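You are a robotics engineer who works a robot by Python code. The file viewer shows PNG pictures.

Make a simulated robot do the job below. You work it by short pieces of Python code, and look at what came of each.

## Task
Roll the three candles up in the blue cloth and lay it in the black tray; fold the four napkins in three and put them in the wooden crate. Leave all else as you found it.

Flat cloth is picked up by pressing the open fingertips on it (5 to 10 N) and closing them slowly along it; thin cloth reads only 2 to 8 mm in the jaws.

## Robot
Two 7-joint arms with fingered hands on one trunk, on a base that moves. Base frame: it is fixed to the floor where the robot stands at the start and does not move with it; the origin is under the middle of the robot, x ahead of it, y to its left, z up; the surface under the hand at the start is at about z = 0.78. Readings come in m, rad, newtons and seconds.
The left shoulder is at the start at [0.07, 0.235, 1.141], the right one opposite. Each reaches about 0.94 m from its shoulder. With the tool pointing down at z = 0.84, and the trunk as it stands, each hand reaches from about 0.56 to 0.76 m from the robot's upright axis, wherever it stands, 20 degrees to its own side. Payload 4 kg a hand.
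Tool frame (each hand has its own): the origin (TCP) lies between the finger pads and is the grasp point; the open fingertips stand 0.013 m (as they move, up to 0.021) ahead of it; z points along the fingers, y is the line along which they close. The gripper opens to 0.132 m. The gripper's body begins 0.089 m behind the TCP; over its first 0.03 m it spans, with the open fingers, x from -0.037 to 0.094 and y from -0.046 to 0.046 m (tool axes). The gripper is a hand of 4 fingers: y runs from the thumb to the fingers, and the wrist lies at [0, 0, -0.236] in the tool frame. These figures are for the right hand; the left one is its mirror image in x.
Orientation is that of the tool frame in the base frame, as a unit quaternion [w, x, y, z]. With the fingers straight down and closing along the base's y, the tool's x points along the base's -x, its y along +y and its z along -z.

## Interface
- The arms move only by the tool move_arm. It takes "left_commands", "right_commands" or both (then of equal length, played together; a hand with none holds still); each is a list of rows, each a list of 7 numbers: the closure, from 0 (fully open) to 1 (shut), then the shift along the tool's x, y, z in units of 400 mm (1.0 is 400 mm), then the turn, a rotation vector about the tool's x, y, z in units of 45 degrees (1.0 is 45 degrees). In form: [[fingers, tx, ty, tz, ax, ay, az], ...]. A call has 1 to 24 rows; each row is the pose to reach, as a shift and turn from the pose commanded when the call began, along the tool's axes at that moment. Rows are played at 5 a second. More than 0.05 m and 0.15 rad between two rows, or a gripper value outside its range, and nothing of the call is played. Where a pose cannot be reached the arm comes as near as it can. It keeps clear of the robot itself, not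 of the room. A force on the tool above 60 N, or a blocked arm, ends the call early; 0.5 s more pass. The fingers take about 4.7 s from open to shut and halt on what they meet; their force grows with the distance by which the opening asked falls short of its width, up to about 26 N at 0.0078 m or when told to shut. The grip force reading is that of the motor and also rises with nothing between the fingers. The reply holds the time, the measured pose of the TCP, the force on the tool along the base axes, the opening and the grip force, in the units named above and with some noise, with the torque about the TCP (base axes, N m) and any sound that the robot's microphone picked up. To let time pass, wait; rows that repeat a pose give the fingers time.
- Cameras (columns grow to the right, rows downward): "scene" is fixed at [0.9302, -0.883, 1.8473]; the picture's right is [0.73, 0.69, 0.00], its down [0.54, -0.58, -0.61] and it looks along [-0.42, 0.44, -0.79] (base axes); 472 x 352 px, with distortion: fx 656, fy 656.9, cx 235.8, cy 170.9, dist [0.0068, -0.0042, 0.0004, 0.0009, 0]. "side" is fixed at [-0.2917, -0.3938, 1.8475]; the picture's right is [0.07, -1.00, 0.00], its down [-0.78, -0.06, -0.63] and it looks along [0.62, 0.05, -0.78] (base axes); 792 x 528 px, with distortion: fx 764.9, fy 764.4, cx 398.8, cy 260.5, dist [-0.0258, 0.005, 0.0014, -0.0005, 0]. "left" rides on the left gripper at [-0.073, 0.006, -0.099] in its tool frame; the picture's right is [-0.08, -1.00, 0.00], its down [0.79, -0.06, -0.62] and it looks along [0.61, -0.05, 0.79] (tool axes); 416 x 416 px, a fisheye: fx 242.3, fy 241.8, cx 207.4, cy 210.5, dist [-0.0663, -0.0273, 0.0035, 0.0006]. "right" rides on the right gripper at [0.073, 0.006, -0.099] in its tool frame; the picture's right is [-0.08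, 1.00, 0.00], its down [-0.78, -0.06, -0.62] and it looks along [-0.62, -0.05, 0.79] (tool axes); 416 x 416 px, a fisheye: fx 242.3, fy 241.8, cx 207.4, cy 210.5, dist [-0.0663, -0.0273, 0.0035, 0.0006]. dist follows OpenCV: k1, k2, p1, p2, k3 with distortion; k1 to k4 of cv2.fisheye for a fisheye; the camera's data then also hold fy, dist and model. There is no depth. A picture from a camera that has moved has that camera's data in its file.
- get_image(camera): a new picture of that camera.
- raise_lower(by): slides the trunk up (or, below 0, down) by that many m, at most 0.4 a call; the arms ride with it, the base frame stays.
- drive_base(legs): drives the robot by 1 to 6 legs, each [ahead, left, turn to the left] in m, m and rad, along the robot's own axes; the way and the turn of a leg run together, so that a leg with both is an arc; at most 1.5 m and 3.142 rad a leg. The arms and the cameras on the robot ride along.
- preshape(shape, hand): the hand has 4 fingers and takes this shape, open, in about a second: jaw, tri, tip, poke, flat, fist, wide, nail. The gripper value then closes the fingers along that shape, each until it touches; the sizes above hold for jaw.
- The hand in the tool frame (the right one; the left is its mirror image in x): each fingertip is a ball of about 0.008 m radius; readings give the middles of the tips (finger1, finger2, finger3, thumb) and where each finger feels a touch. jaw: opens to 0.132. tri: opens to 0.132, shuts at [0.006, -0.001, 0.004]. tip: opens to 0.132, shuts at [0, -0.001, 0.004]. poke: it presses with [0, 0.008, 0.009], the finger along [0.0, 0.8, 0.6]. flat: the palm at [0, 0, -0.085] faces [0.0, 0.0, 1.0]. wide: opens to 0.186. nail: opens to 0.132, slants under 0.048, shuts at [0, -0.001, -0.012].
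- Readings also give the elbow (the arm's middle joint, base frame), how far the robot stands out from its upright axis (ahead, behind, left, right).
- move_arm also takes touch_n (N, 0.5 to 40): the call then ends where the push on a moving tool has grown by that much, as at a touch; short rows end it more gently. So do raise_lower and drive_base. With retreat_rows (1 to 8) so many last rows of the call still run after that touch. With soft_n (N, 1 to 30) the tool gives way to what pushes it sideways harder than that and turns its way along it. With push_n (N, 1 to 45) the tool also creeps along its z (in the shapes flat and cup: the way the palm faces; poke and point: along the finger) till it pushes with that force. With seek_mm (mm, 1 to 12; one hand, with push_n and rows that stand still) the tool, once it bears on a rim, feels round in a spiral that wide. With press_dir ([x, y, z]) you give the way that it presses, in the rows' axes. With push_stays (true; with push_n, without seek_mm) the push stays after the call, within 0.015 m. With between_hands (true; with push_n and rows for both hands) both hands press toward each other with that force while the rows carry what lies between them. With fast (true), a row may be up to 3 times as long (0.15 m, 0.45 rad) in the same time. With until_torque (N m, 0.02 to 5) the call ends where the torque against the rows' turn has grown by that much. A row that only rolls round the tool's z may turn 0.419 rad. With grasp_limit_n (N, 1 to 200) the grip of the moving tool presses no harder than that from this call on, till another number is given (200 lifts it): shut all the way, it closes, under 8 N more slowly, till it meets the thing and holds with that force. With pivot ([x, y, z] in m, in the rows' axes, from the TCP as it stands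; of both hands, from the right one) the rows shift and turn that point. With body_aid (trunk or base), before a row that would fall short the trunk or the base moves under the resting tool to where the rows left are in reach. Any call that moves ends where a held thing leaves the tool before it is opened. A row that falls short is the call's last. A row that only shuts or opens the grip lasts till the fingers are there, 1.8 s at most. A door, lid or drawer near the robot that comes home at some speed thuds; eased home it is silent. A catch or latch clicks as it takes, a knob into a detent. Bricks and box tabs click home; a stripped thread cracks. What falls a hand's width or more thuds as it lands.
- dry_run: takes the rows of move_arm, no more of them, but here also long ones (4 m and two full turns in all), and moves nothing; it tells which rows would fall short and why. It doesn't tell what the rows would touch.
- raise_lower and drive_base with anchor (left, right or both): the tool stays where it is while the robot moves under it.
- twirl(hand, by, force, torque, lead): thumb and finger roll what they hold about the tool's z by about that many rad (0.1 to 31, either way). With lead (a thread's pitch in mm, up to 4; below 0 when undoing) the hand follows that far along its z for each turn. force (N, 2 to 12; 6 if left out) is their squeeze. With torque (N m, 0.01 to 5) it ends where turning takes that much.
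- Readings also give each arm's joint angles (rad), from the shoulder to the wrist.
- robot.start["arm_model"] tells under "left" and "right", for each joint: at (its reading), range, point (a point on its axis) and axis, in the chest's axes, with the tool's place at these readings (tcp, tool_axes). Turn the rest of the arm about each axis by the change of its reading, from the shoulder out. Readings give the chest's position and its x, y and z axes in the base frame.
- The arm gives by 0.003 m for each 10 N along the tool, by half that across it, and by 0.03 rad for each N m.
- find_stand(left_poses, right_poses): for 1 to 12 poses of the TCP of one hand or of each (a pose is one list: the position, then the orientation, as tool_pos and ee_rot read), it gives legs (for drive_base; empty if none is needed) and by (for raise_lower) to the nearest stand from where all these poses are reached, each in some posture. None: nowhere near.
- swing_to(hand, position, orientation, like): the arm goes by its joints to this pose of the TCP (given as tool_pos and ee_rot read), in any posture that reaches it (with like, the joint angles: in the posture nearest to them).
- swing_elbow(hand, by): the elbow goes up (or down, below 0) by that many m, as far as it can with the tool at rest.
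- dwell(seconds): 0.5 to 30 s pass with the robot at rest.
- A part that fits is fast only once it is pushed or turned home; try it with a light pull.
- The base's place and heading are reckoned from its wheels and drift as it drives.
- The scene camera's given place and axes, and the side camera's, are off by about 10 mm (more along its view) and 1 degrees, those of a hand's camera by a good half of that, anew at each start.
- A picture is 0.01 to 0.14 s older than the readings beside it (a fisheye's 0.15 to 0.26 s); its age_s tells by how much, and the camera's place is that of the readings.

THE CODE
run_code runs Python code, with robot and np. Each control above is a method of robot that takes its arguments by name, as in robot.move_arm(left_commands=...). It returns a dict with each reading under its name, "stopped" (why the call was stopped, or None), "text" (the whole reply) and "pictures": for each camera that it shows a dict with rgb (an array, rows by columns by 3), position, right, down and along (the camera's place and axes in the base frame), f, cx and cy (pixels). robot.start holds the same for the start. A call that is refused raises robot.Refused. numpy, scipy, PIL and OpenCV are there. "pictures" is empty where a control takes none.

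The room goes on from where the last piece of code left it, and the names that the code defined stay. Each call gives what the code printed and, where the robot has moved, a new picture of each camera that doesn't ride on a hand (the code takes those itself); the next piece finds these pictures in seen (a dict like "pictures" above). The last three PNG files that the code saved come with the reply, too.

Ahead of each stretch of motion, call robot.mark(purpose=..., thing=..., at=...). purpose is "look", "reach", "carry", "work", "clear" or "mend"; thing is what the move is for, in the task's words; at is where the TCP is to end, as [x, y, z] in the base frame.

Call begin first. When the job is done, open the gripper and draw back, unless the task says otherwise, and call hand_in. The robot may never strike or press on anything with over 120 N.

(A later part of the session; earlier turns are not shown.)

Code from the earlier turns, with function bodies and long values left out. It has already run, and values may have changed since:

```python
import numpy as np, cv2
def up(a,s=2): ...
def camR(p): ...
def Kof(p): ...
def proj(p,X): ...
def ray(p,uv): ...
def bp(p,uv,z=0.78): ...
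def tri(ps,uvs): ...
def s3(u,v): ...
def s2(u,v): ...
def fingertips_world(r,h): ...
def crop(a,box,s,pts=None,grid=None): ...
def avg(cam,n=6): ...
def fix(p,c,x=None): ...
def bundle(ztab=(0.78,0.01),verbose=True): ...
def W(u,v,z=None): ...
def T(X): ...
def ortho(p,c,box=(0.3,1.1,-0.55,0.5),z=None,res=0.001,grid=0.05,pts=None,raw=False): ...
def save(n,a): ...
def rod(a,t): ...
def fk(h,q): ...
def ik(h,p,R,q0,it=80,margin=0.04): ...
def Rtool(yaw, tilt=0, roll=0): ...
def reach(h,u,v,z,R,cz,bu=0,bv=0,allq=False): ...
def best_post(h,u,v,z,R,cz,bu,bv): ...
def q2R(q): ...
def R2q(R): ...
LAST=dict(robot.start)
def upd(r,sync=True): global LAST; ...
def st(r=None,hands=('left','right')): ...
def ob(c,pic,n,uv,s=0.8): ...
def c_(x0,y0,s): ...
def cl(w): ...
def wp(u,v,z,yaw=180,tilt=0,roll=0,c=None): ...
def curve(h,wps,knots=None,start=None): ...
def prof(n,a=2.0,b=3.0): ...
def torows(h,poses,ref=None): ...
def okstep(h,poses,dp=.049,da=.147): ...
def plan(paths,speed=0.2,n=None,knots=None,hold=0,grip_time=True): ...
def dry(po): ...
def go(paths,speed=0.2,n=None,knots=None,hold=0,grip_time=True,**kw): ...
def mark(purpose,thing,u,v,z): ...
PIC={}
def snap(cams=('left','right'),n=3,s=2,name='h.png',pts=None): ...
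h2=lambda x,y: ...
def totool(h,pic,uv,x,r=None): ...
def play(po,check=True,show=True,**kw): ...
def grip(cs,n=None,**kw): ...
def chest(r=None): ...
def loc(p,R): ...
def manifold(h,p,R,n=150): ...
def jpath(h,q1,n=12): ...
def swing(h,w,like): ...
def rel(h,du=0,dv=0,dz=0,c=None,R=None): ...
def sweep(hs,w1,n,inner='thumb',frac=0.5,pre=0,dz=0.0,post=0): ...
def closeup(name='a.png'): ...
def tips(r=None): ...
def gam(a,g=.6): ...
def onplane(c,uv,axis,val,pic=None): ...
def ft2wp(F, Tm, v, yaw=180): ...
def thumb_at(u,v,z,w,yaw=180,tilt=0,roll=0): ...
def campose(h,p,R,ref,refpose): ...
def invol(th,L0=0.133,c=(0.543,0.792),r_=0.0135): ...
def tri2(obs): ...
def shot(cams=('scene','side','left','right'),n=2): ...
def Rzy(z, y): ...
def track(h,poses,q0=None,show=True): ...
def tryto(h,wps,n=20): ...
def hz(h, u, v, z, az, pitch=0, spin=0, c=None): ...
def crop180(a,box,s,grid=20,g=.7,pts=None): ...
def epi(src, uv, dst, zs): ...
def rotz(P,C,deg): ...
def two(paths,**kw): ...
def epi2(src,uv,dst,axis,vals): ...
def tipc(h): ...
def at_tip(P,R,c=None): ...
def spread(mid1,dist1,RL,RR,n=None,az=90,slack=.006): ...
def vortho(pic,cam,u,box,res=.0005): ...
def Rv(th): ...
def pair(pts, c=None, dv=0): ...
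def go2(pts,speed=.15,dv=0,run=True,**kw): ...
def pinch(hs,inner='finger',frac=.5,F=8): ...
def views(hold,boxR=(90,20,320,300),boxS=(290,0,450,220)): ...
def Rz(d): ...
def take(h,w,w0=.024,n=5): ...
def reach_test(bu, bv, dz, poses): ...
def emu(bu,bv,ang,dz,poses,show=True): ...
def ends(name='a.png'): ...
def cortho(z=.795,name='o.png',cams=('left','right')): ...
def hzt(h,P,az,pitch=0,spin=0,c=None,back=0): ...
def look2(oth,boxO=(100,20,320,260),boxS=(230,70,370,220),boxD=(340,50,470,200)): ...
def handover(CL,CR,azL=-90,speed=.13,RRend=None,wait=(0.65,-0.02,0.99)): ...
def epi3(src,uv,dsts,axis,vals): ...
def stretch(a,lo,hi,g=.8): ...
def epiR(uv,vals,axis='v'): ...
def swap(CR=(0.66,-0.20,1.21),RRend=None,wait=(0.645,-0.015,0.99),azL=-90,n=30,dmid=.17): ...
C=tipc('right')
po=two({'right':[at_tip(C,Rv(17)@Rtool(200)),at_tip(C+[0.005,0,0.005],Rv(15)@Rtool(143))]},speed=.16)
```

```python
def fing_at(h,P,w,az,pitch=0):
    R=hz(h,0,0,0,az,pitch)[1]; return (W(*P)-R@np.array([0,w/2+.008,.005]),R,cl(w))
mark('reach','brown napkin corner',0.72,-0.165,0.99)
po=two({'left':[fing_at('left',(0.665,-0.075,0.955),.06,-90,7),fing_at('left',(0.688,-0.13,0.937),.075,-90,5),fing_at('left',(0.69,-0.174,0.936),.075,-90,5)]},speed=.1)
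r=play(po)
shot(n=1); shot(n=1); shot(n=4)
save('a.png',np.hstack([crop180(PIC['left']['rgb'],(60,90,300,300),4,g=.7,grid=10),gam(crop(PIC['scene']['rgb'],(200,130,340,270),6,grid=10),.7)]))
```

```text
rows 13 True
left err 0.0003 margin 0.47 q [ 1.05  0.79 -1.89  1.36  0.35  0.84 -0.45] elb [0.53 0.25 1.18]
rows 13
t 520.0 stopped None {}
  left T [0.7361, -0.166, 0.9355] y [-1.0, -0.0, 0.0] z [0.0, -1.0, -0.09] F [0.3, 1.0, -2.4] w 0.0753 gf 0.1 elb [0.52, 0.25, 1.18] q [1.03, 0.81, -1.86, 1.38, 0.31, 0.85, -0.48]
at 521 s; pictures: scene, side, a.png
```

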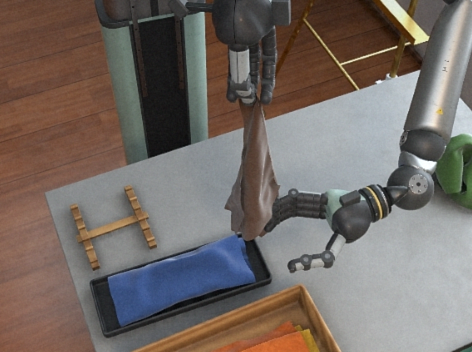

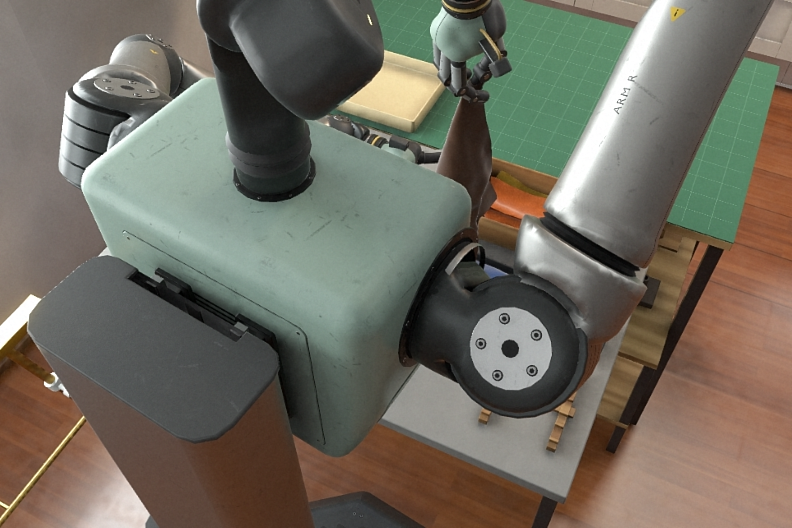

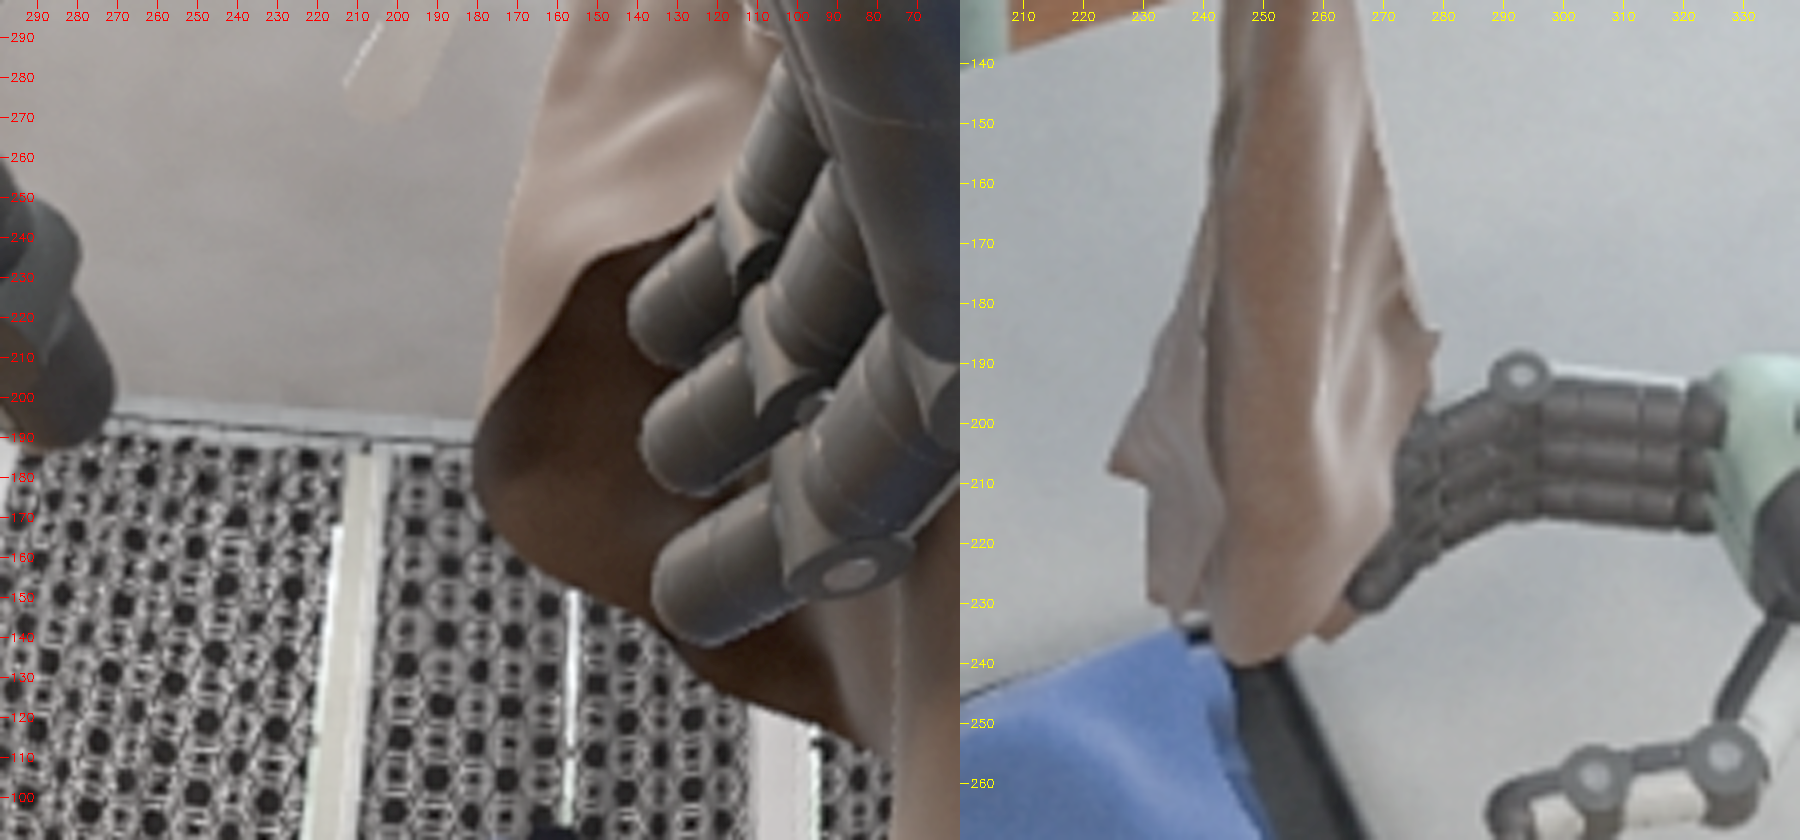

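```python
r=go({'left':[fing_at('left',(0.686,-0.172,0.955),.075,-88,5),fing_at('left',(0.678,-0.166,0.975),.07,-84,5)]},speed=.05)
shot(n=1); shot(n=1); shot(n=4)
save('a.png',np.hstack([crop180(PIC['left']['rgb'],(60,90,300,300),4,g=.7,grid=10),gam(crop(PIC['scene']['rgb'],(200,130,340,270),6,grid=10),.7)]))
```

```text
rows 7
t 522.6 stopped None {}
  left T [0.7202, -0.1533, 0.9738] y [-0.99, -0.11, 0.0] z [0.11, -0.99, -0.1] F [0.1, 1.3, -2.6] w 0.0701 gf 0.1 elb [0.5, 0.29, 1.21] q [1.09, 0.96, -1.9, 1.63, 0.34, 0.66, -0.48]
at 523 s; pictures: scene, side, a.png
```

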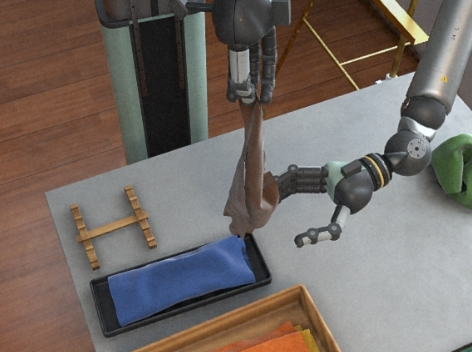

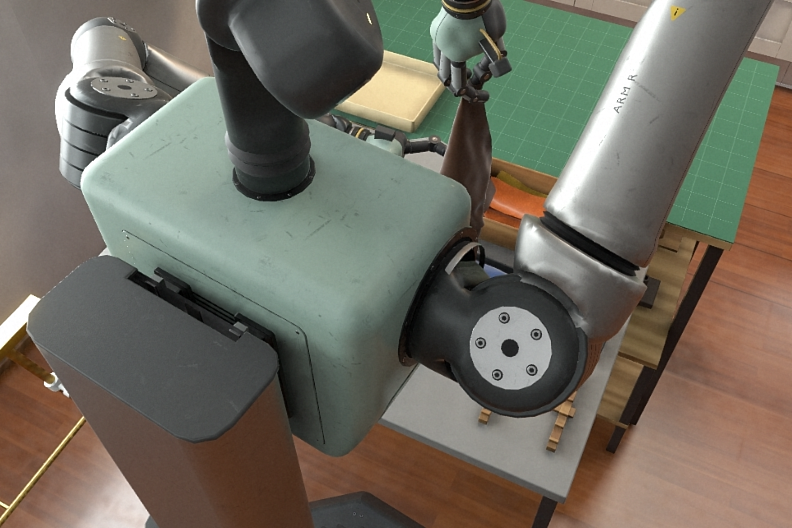

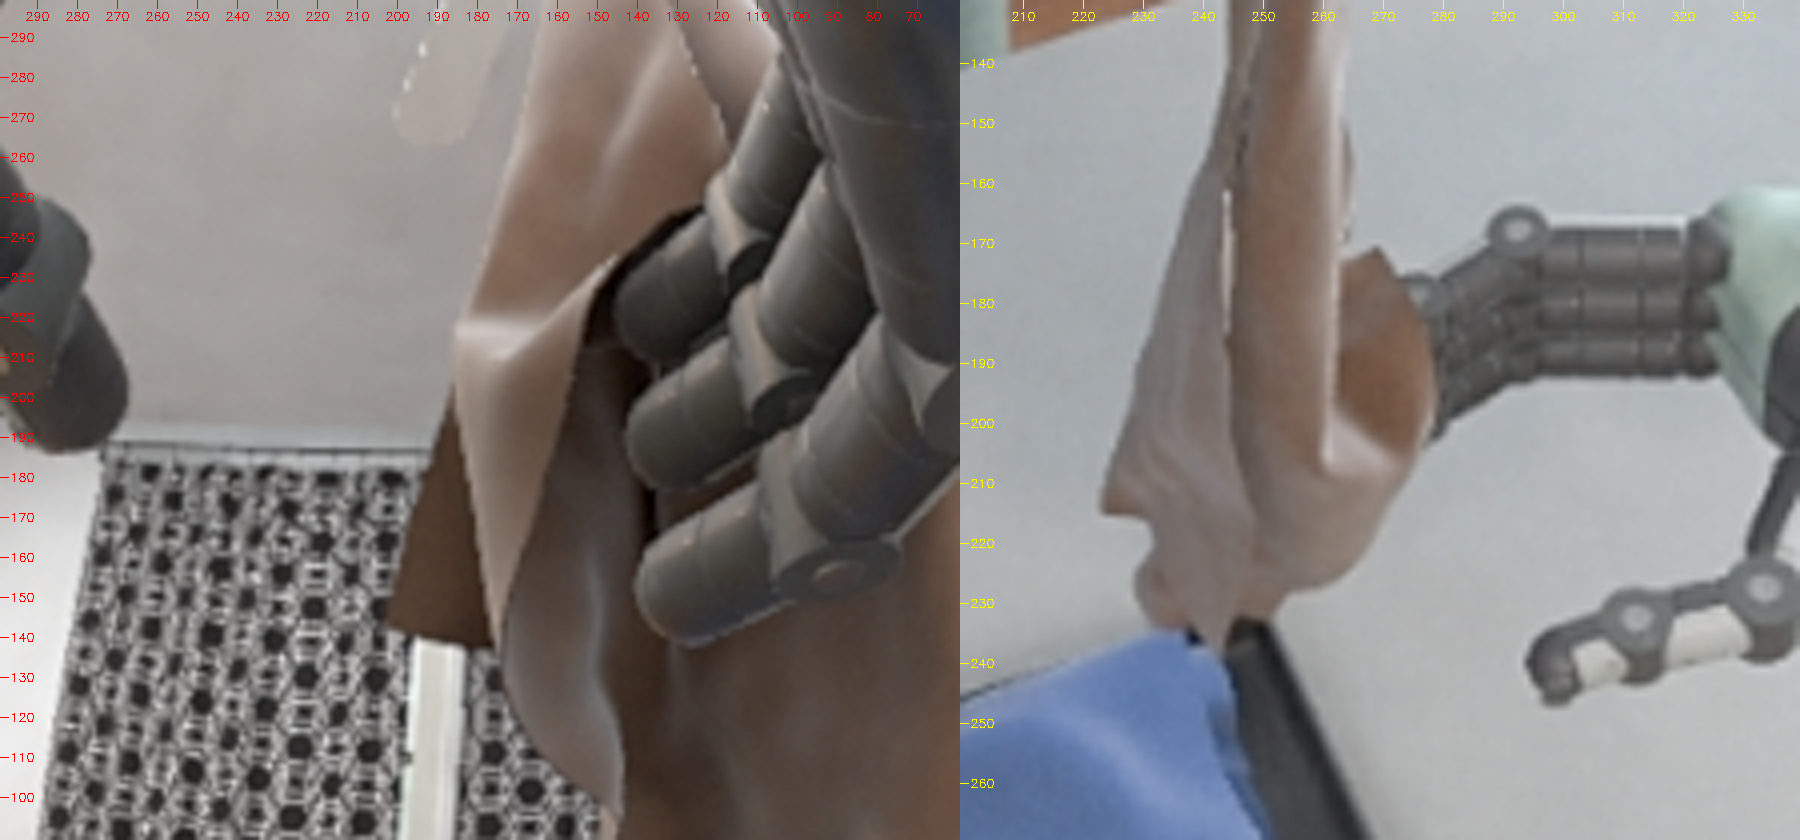

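```python
r=go({'left':[fing_at('left',(0.662,-0.174,0.997),.06,-78,5)]},speed=.04)
shot(n=1); shot(n=1); shot(n=4)
save('a.png',np.hstack([crop180(PIC['left']['rgb'],(60,90,300,300),4,g=.7,grid=10),gam(crop(PIC['scene']['rgb'],(200,110,340,250),6,grid=10),.7)]))
```

```text
rows 7
t 524.9 stopped None {}
  left T [0.698, -0.158, 0.9963] y [-0.98, -0.21, -0.0] z [0.21, -0.97, -0.09] F [0.4, 1.4, -3.2] w 0.0605 gf 0.0 elb [0.48, 0.31, 1.22] q [1.08, 1.04, -1.9, 1.83, 0.35, 0.48, -0.53]
at 525 s; pictures: scene, side, a.png
```

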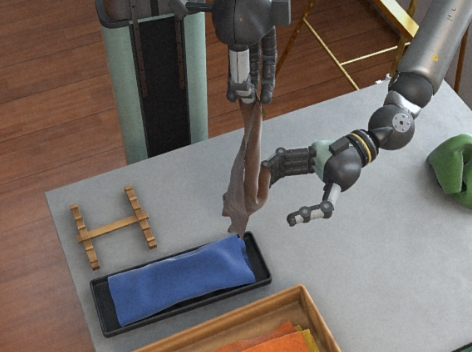

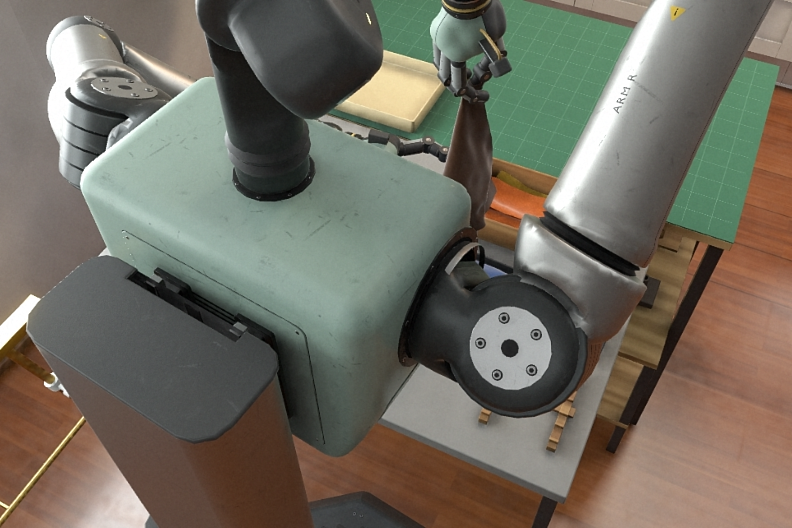

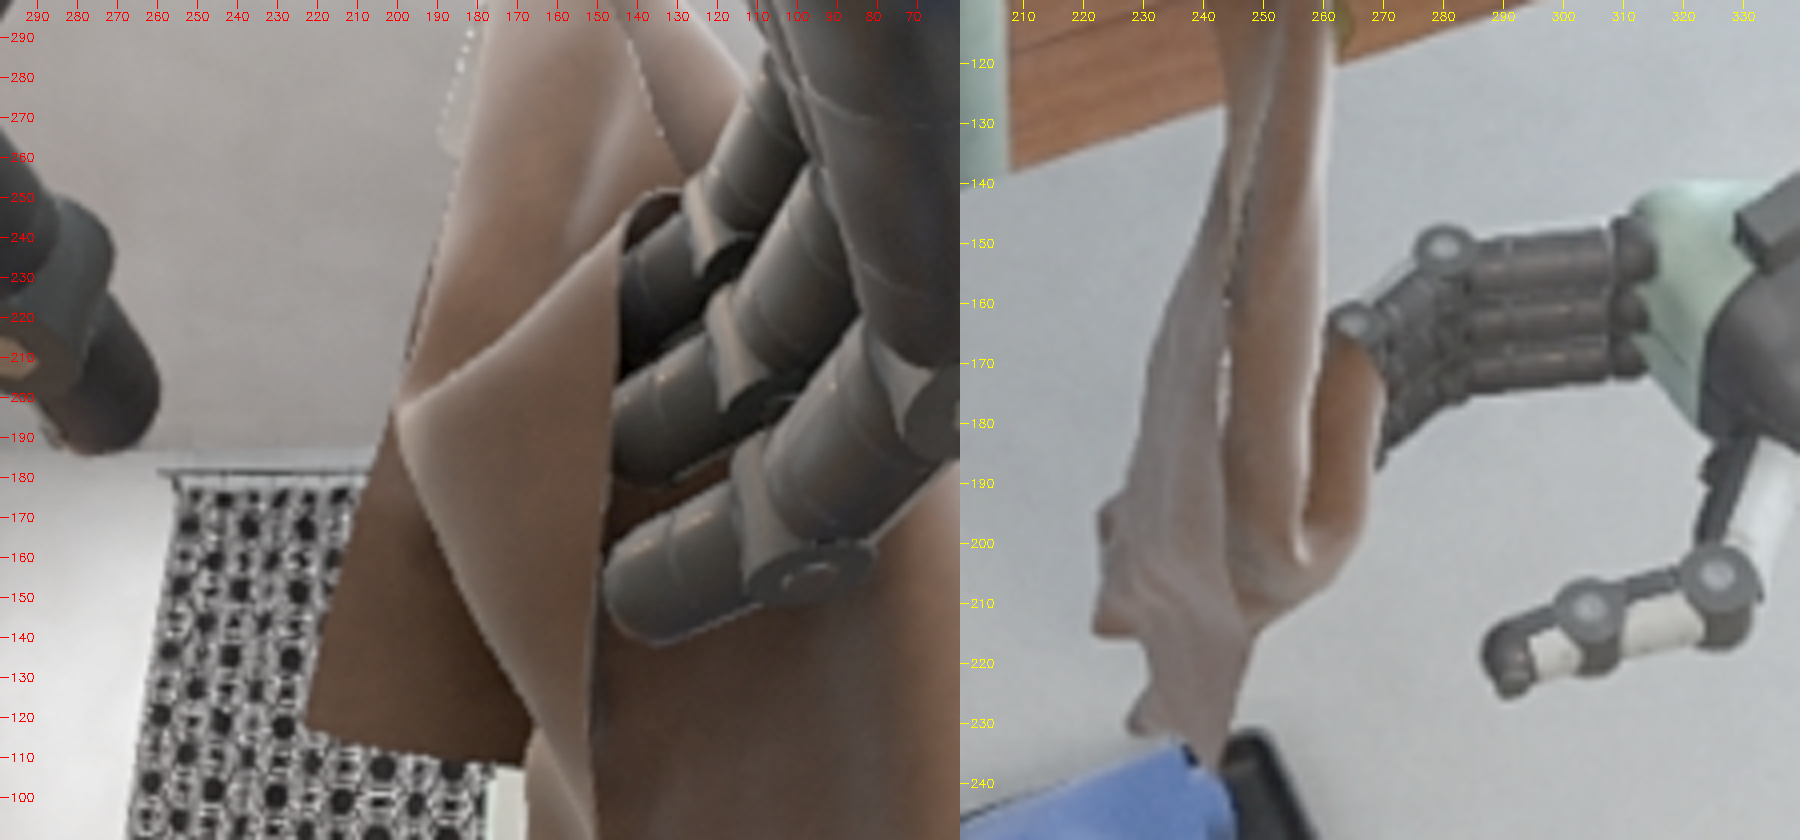

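```python
shot(n=6)
save('a.png',np.hstack([crop180(PIC['left']['rgb'],(90,170,210,330),6,g=.7,grid=10),gam(crop(PIC['right']['rgb'],(170,40,330,200),6,grid=10),.6)]))
FT=fingertips_world(LAST,'left'); print(T(FT).round(4))
save('b.png',np.hstack([gam(crop(PIC['scene']['rgb'],(235,140,295,220),12,grid=10,pts=proj(fix(PIC['scene'],'scene'),FT)),.7),gam(crop(PIC['side']['rgb'],(410,120,490,200),12,grid=10,pts=proj(fix(PIC['side'],'side'),FT)),.6)]))
```

```text
[[ 0.6602 -0.1692  0.9729]
 [ 0.6619 -0.171   0.9957]
 [ 0.6621 -0.173   1.0182]
 [ 0.7387 -0.1538  0.9961]]
at 525 s; pictures: a.png, b.png
```

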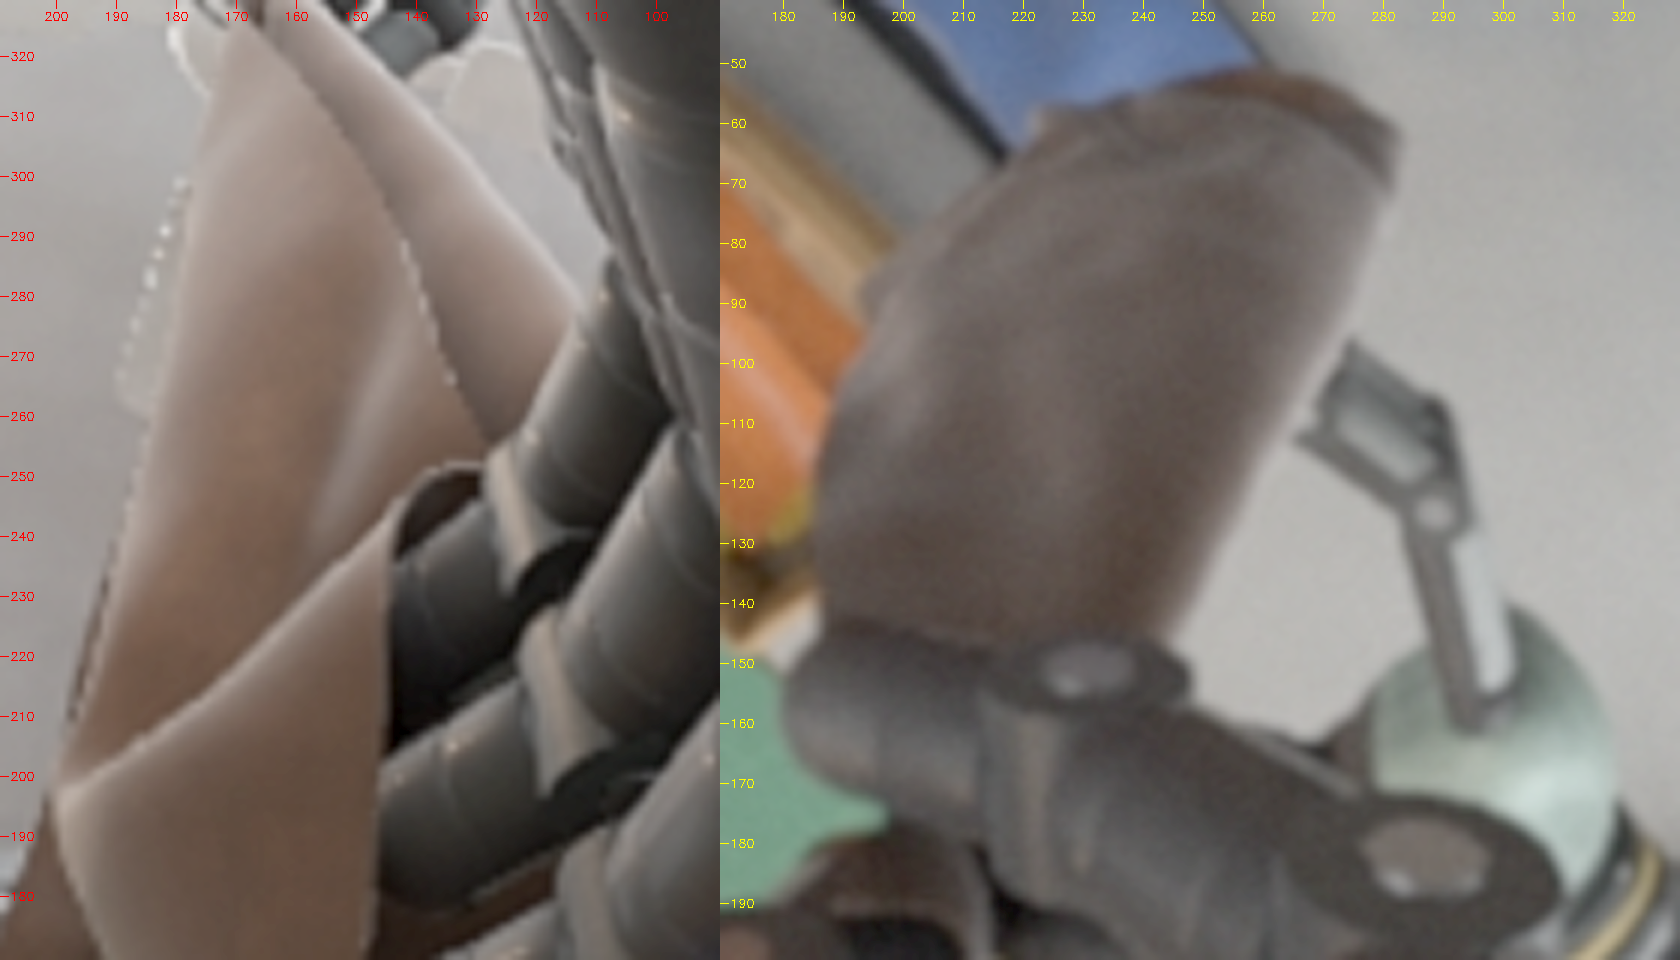

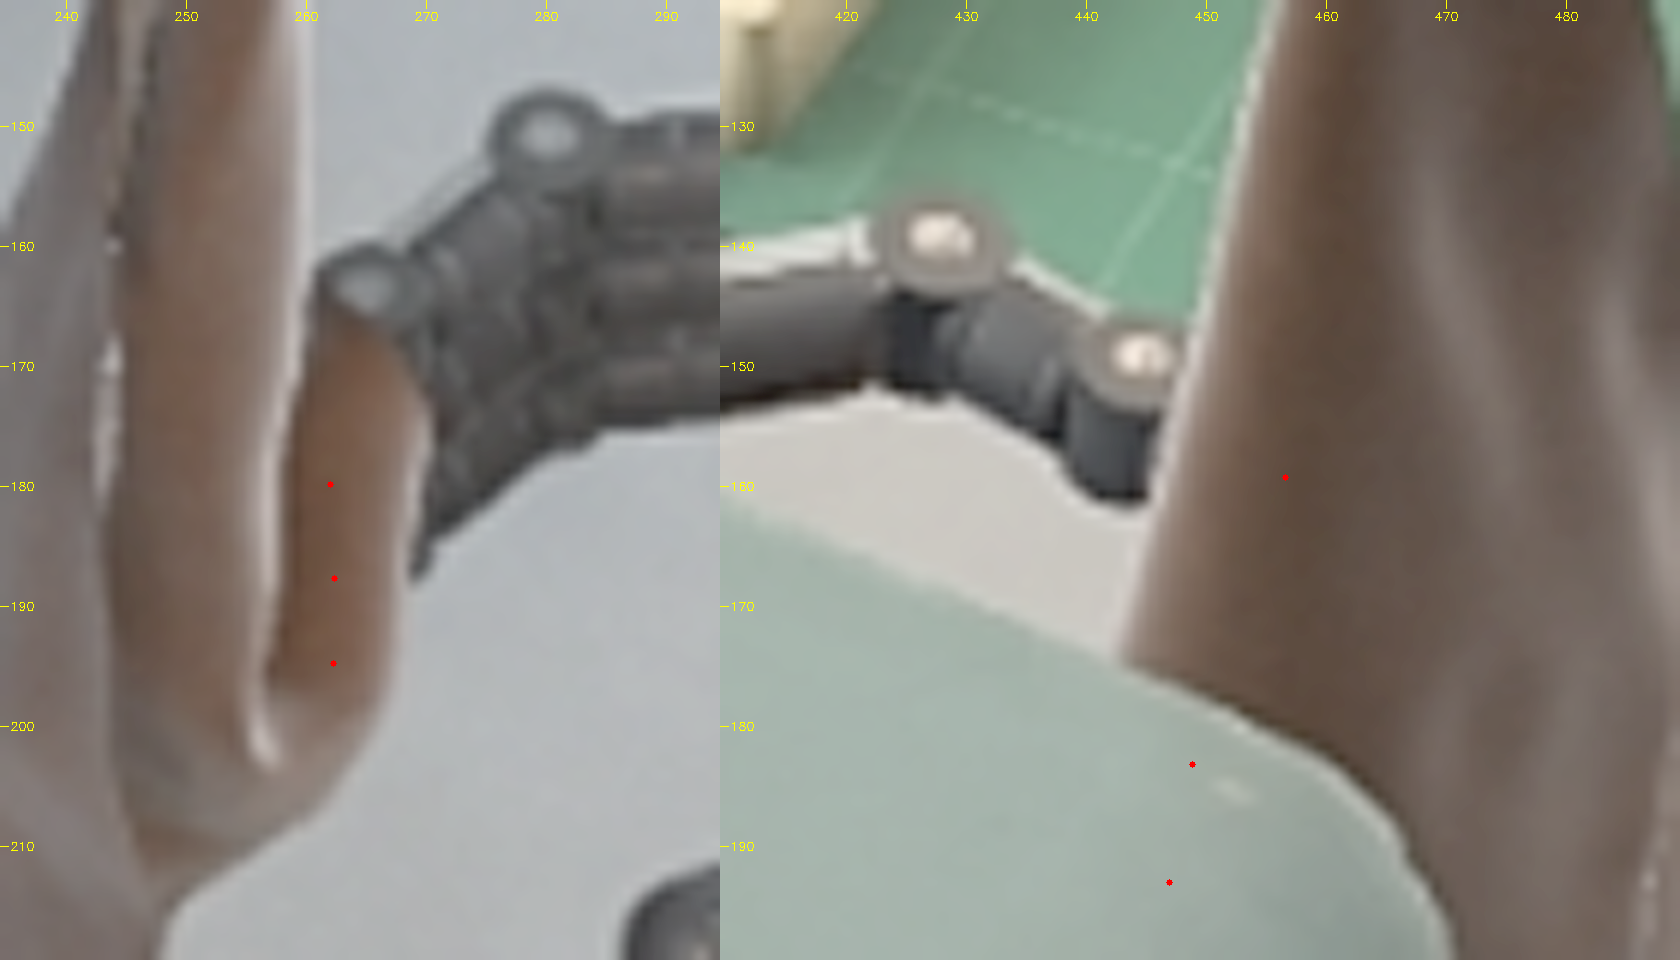

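```python
mark('mend','brown napkin corner',0.68,-0.20,0.94)
r=go({'left':[fing_at('left',(0.662,-0.176,0.96),.06,-80,5),fing_at('left',(0.655,-0.188,0.936),.06,-82,5),fing_at('left',(0.643,-0.212,0.933),.06,-84,5)]},speed=.06)
shot(n=1); shot(n=1); shot(n=4)
save('a.png',np.hstack([crop180(PIC['left']['rgb'],(60,120,300,330),4,g=.7,grid=10),gam(crop(PIC['scene']['rgb'],(190,120,330,260),6,grid=10),.7)]))
```

```text
rows 10
t 527.5 stopped None {}
  left T [0.6801, -0.2001, 0.9323] y [-0.99, -0.11, -0.0] z [0.11, -0.99, -0.1] F [0.5, 1.3, -2.9] w 0.0605 gf 0.0 elb [0.51, 0.27, 1.18] q [1.0, 0.86, -1.94, 1.65, 0.39, 0.56, -0.57]
at 528 s; pictures: scene, side, a.png
```

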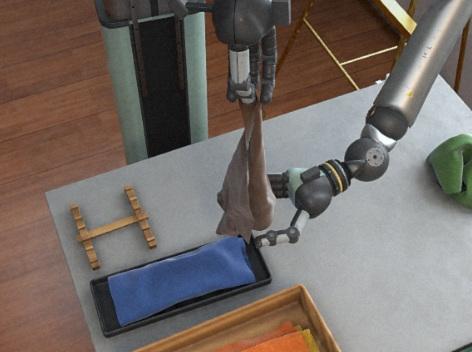

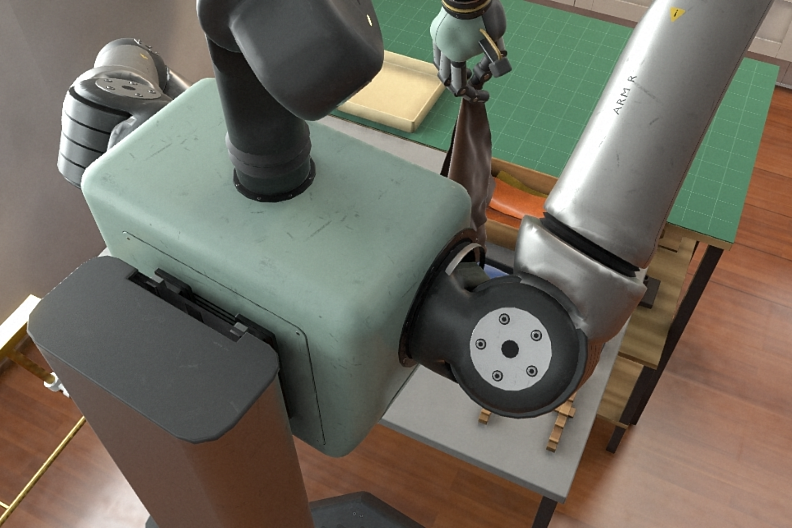

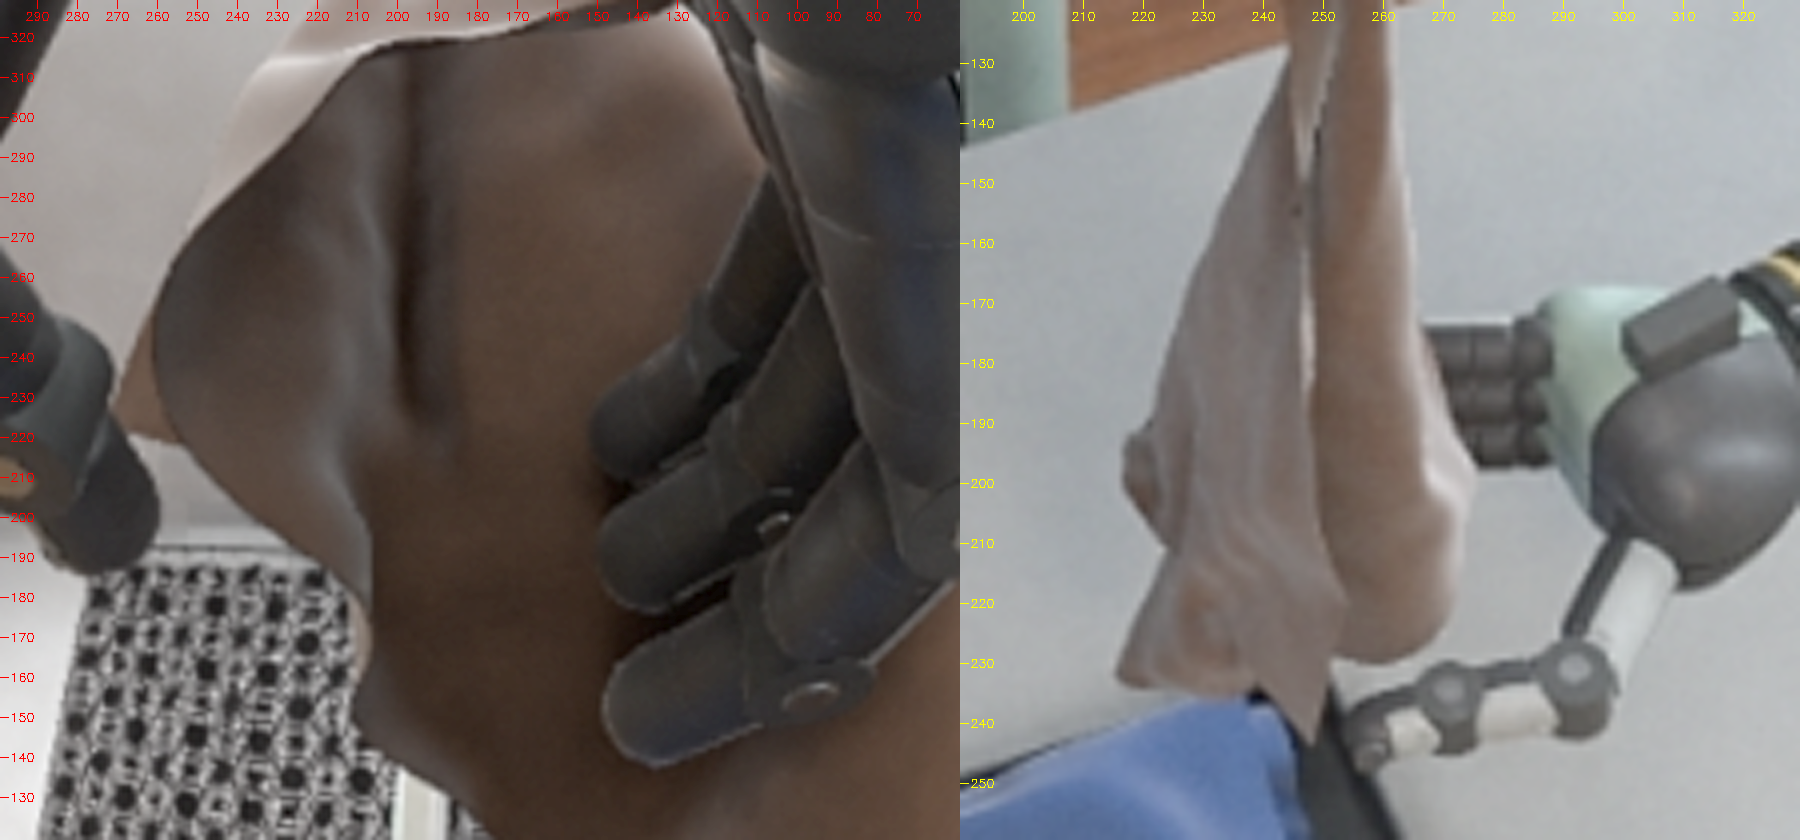

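```python
save('a.png',np.hstack([crop180(PIC['left']['rgb'],(80,240,280,380),5,g=.7,grid=10),gam(crop(PIC['side']['rgb'],(410,90,510,230),5,grid=10),.6)]))
save('b.png',gam(crop(PIC['right']['rgb'],(150,20,330,200),5,grid=10),.6))
FT=fingertips_world(LAST,'left'); print(T(FT).round(4))
for uv in [(130,329),(165,323),(210,316),(255,270)]:
    print(uv); epi2('left',uv,['scene','side'],'z',[.955,.965,.975,.985,.995])
```

```text
[[ 0.6414 -0.2075  0.9088]
 [ 0.6429 -0.2096  0.9316]
 [ 0.6429 -0.2117  0.9541]
 [ 0.721  -0.1998  0.9321]]
(130, 329)
   [0.643, -0.136, 0.955] d 0.273 {'scene': [276.0, 187.0], 'side': [421.0, 211.0]}
   [0.641, -0.141, 0.965] d 0.263 {'scene': [273.0, 183.0], 'side': [423.0, 209.0]}
   [0.639, -0.146, 0.975] d 0.252 {'scene': [270.0, 180.0], 'side': [426.0, 206.0]}
   [0.637, -0.151, 0.985] d 0.241 {'scene': [267.0, 176.0], 'side': [429.0, 204.0]}
   [0.635, -0.157, 0.995] d 0.231 {'scene': [263.0, 173.0], 'side': [431.0, 202.0]}
(165, 323)
   [0.658, -0.139, 0.955] d 0.272 {'scene': [278.0, 194.0], 'side': [427.0, 206.0]}
   [0.657, -0.145, 0.965] d 0.261 {'scene': [275.0, 192.0], 'side': [430.0, 203.0]}
   [0.657, -0.151, 0.975] d 0.250 {'scene': [272.0, 189.0], 'side': [433.0, 200.0]}
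   [0.656, -0.156, 0.985] d 0.239 {'scene': [269.0, 186.0], 'side': [437.0, 197.0]}
   [0.656, -0.162, 0.995] d 0.228 {'scene': [266.0, 183.0], 'side': [440.0, 194.0]}
(210, 316)
   [0.677, -0.142, 0.955] d 0.271 {'scene': [281.0, 203.0], 'side': [433.0, 199.0]}
   [0.678, -0.148, 0.965] d 0.260 {'scene': [278.0, 202.0], 'side': [437.0, 195.0]}
   [0.68, -0.154, 0.975] d 0.250 {'scene': [276.0, 200.0], 'side': [441.0, 192.0]}
   [0.682, -0.16, 0.985] d 0.239 {'scene': [273.0, 199.0], 'side': [446.0, 188.0]}
   [0.683, -0.167, 0.995] d 0.228 {'scene': [271.0, 197.0], 'side': [450.0, 184.0]}
(255, 270)
   [0.703, -0.168, 0.955] d 0.270 {'scene': [274.0, 221.0], 'side': [454.0, 194.0]}
   [0.708, -0.177, 0.965] d 0.260 {'scene': [270.0, 222.0], 'side': [461.0, 189.0]}
   [0.712, -0.186, 0.975] d 0.250 {'scene': [267.0, 222.0], 'side': [467.0, 185.0]}
   [0.717, -0.195, 0.985] d 0.241 {'scene': [263.0, 223.0], 'side': [474.0, 181.0]}
   [0.722, -0.204, 0.995] d 0.232 {'scene': [259.0, 224.0], 'side': [481.0, 176.0]}
at 528 s; pictures: a.png, b.png
```

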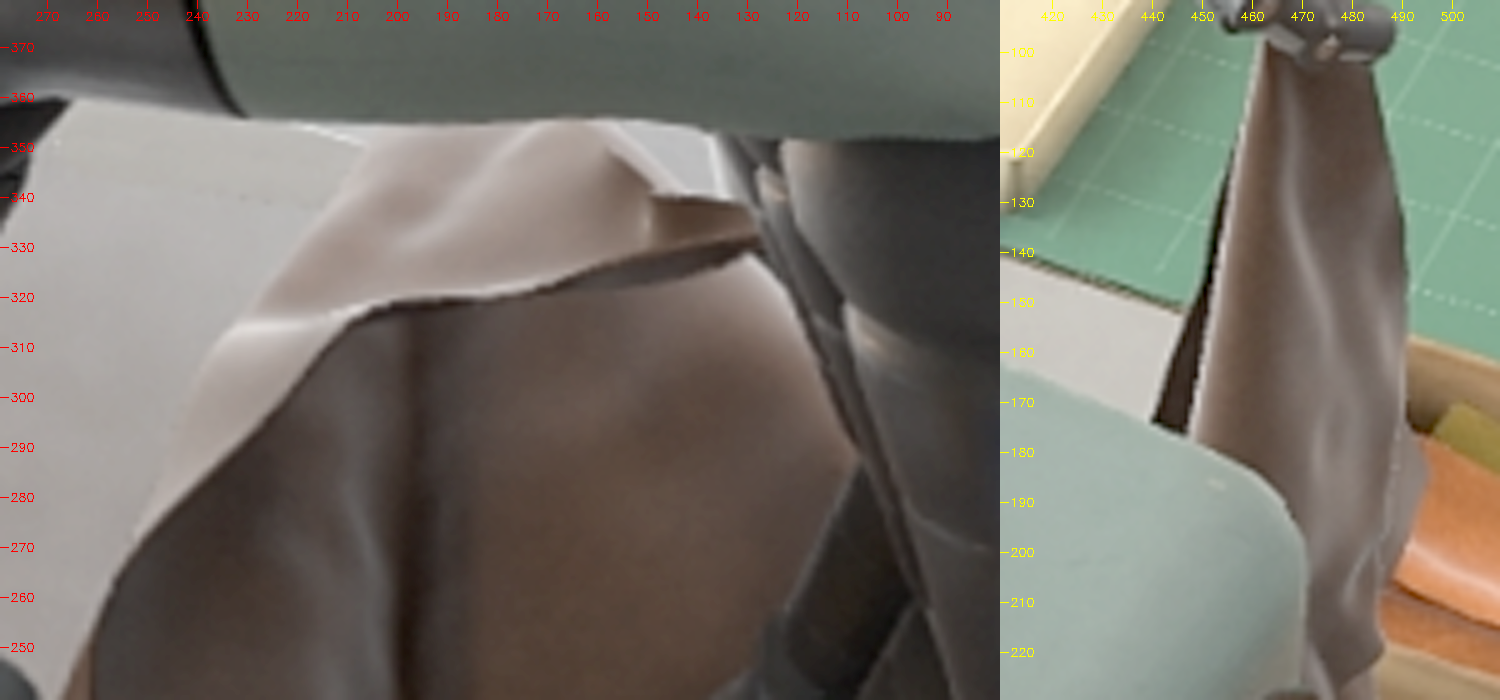

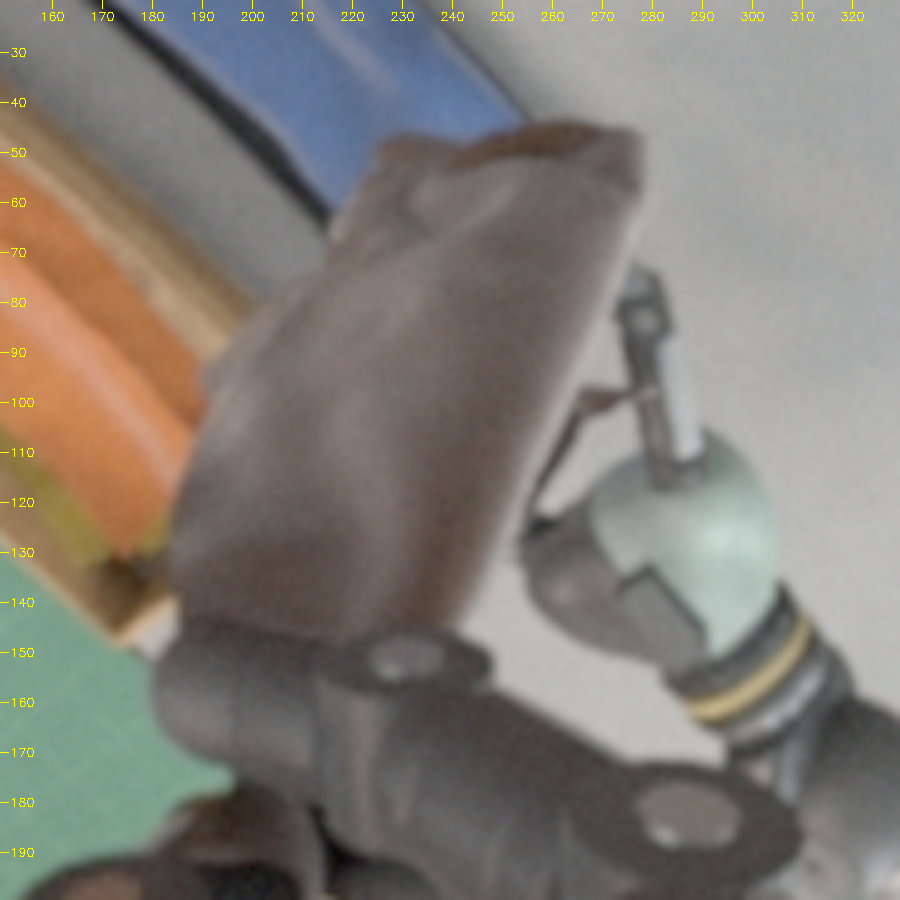

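```python
po=two({'left':[fing_at('left',(0.636,-0.198,0.934),.055,-60,5),fing_at('left',(0.630,-0.182,0.936),.044,-35,5)]},speed=.12)
r=play(po)
shot(n=1); shot(n=1); shot(n=4)
save('a.png',np.hstack([crop180(PIC['left']['rgb'],(90,130,310,340),4,g=.7,grid=10),gam(crop(PIC['scene']['rgb'],(190,110,330,250),6,grid=10),.7)]))
save('b.png',np.hstack([gam(crop(PIC['right']['rgb'],(190,30,330,170),6,grid=10),.6),gam(crop(PIC['side']['rgb'],(410,90,510,230),6,grid=10),.6)]))
```

```text
rows 14 True
left err 0.0002 margin 0.34 q [ 0.51  0.83 -1.86  2.03  1.13 -0.19 -1.05] elb [0.42 0.27 1.09]
rows 14
t 531.3 stopped None {}
  left T [0.6432, -0.1517, 0.9358] y [-0.57, -0.82, -0.0] z [0.82, -0.57, -0.09] F [-0.9, 1.4, -2.7] w 0.0443 gf 0.1 elb [0.42, 0.27, 1.1] q [0.5, 0.84, -1.85, 2.03, 1.12, -0.19, -1.05]
at 531 s; pictures: scene, side, a.png, b.png
```

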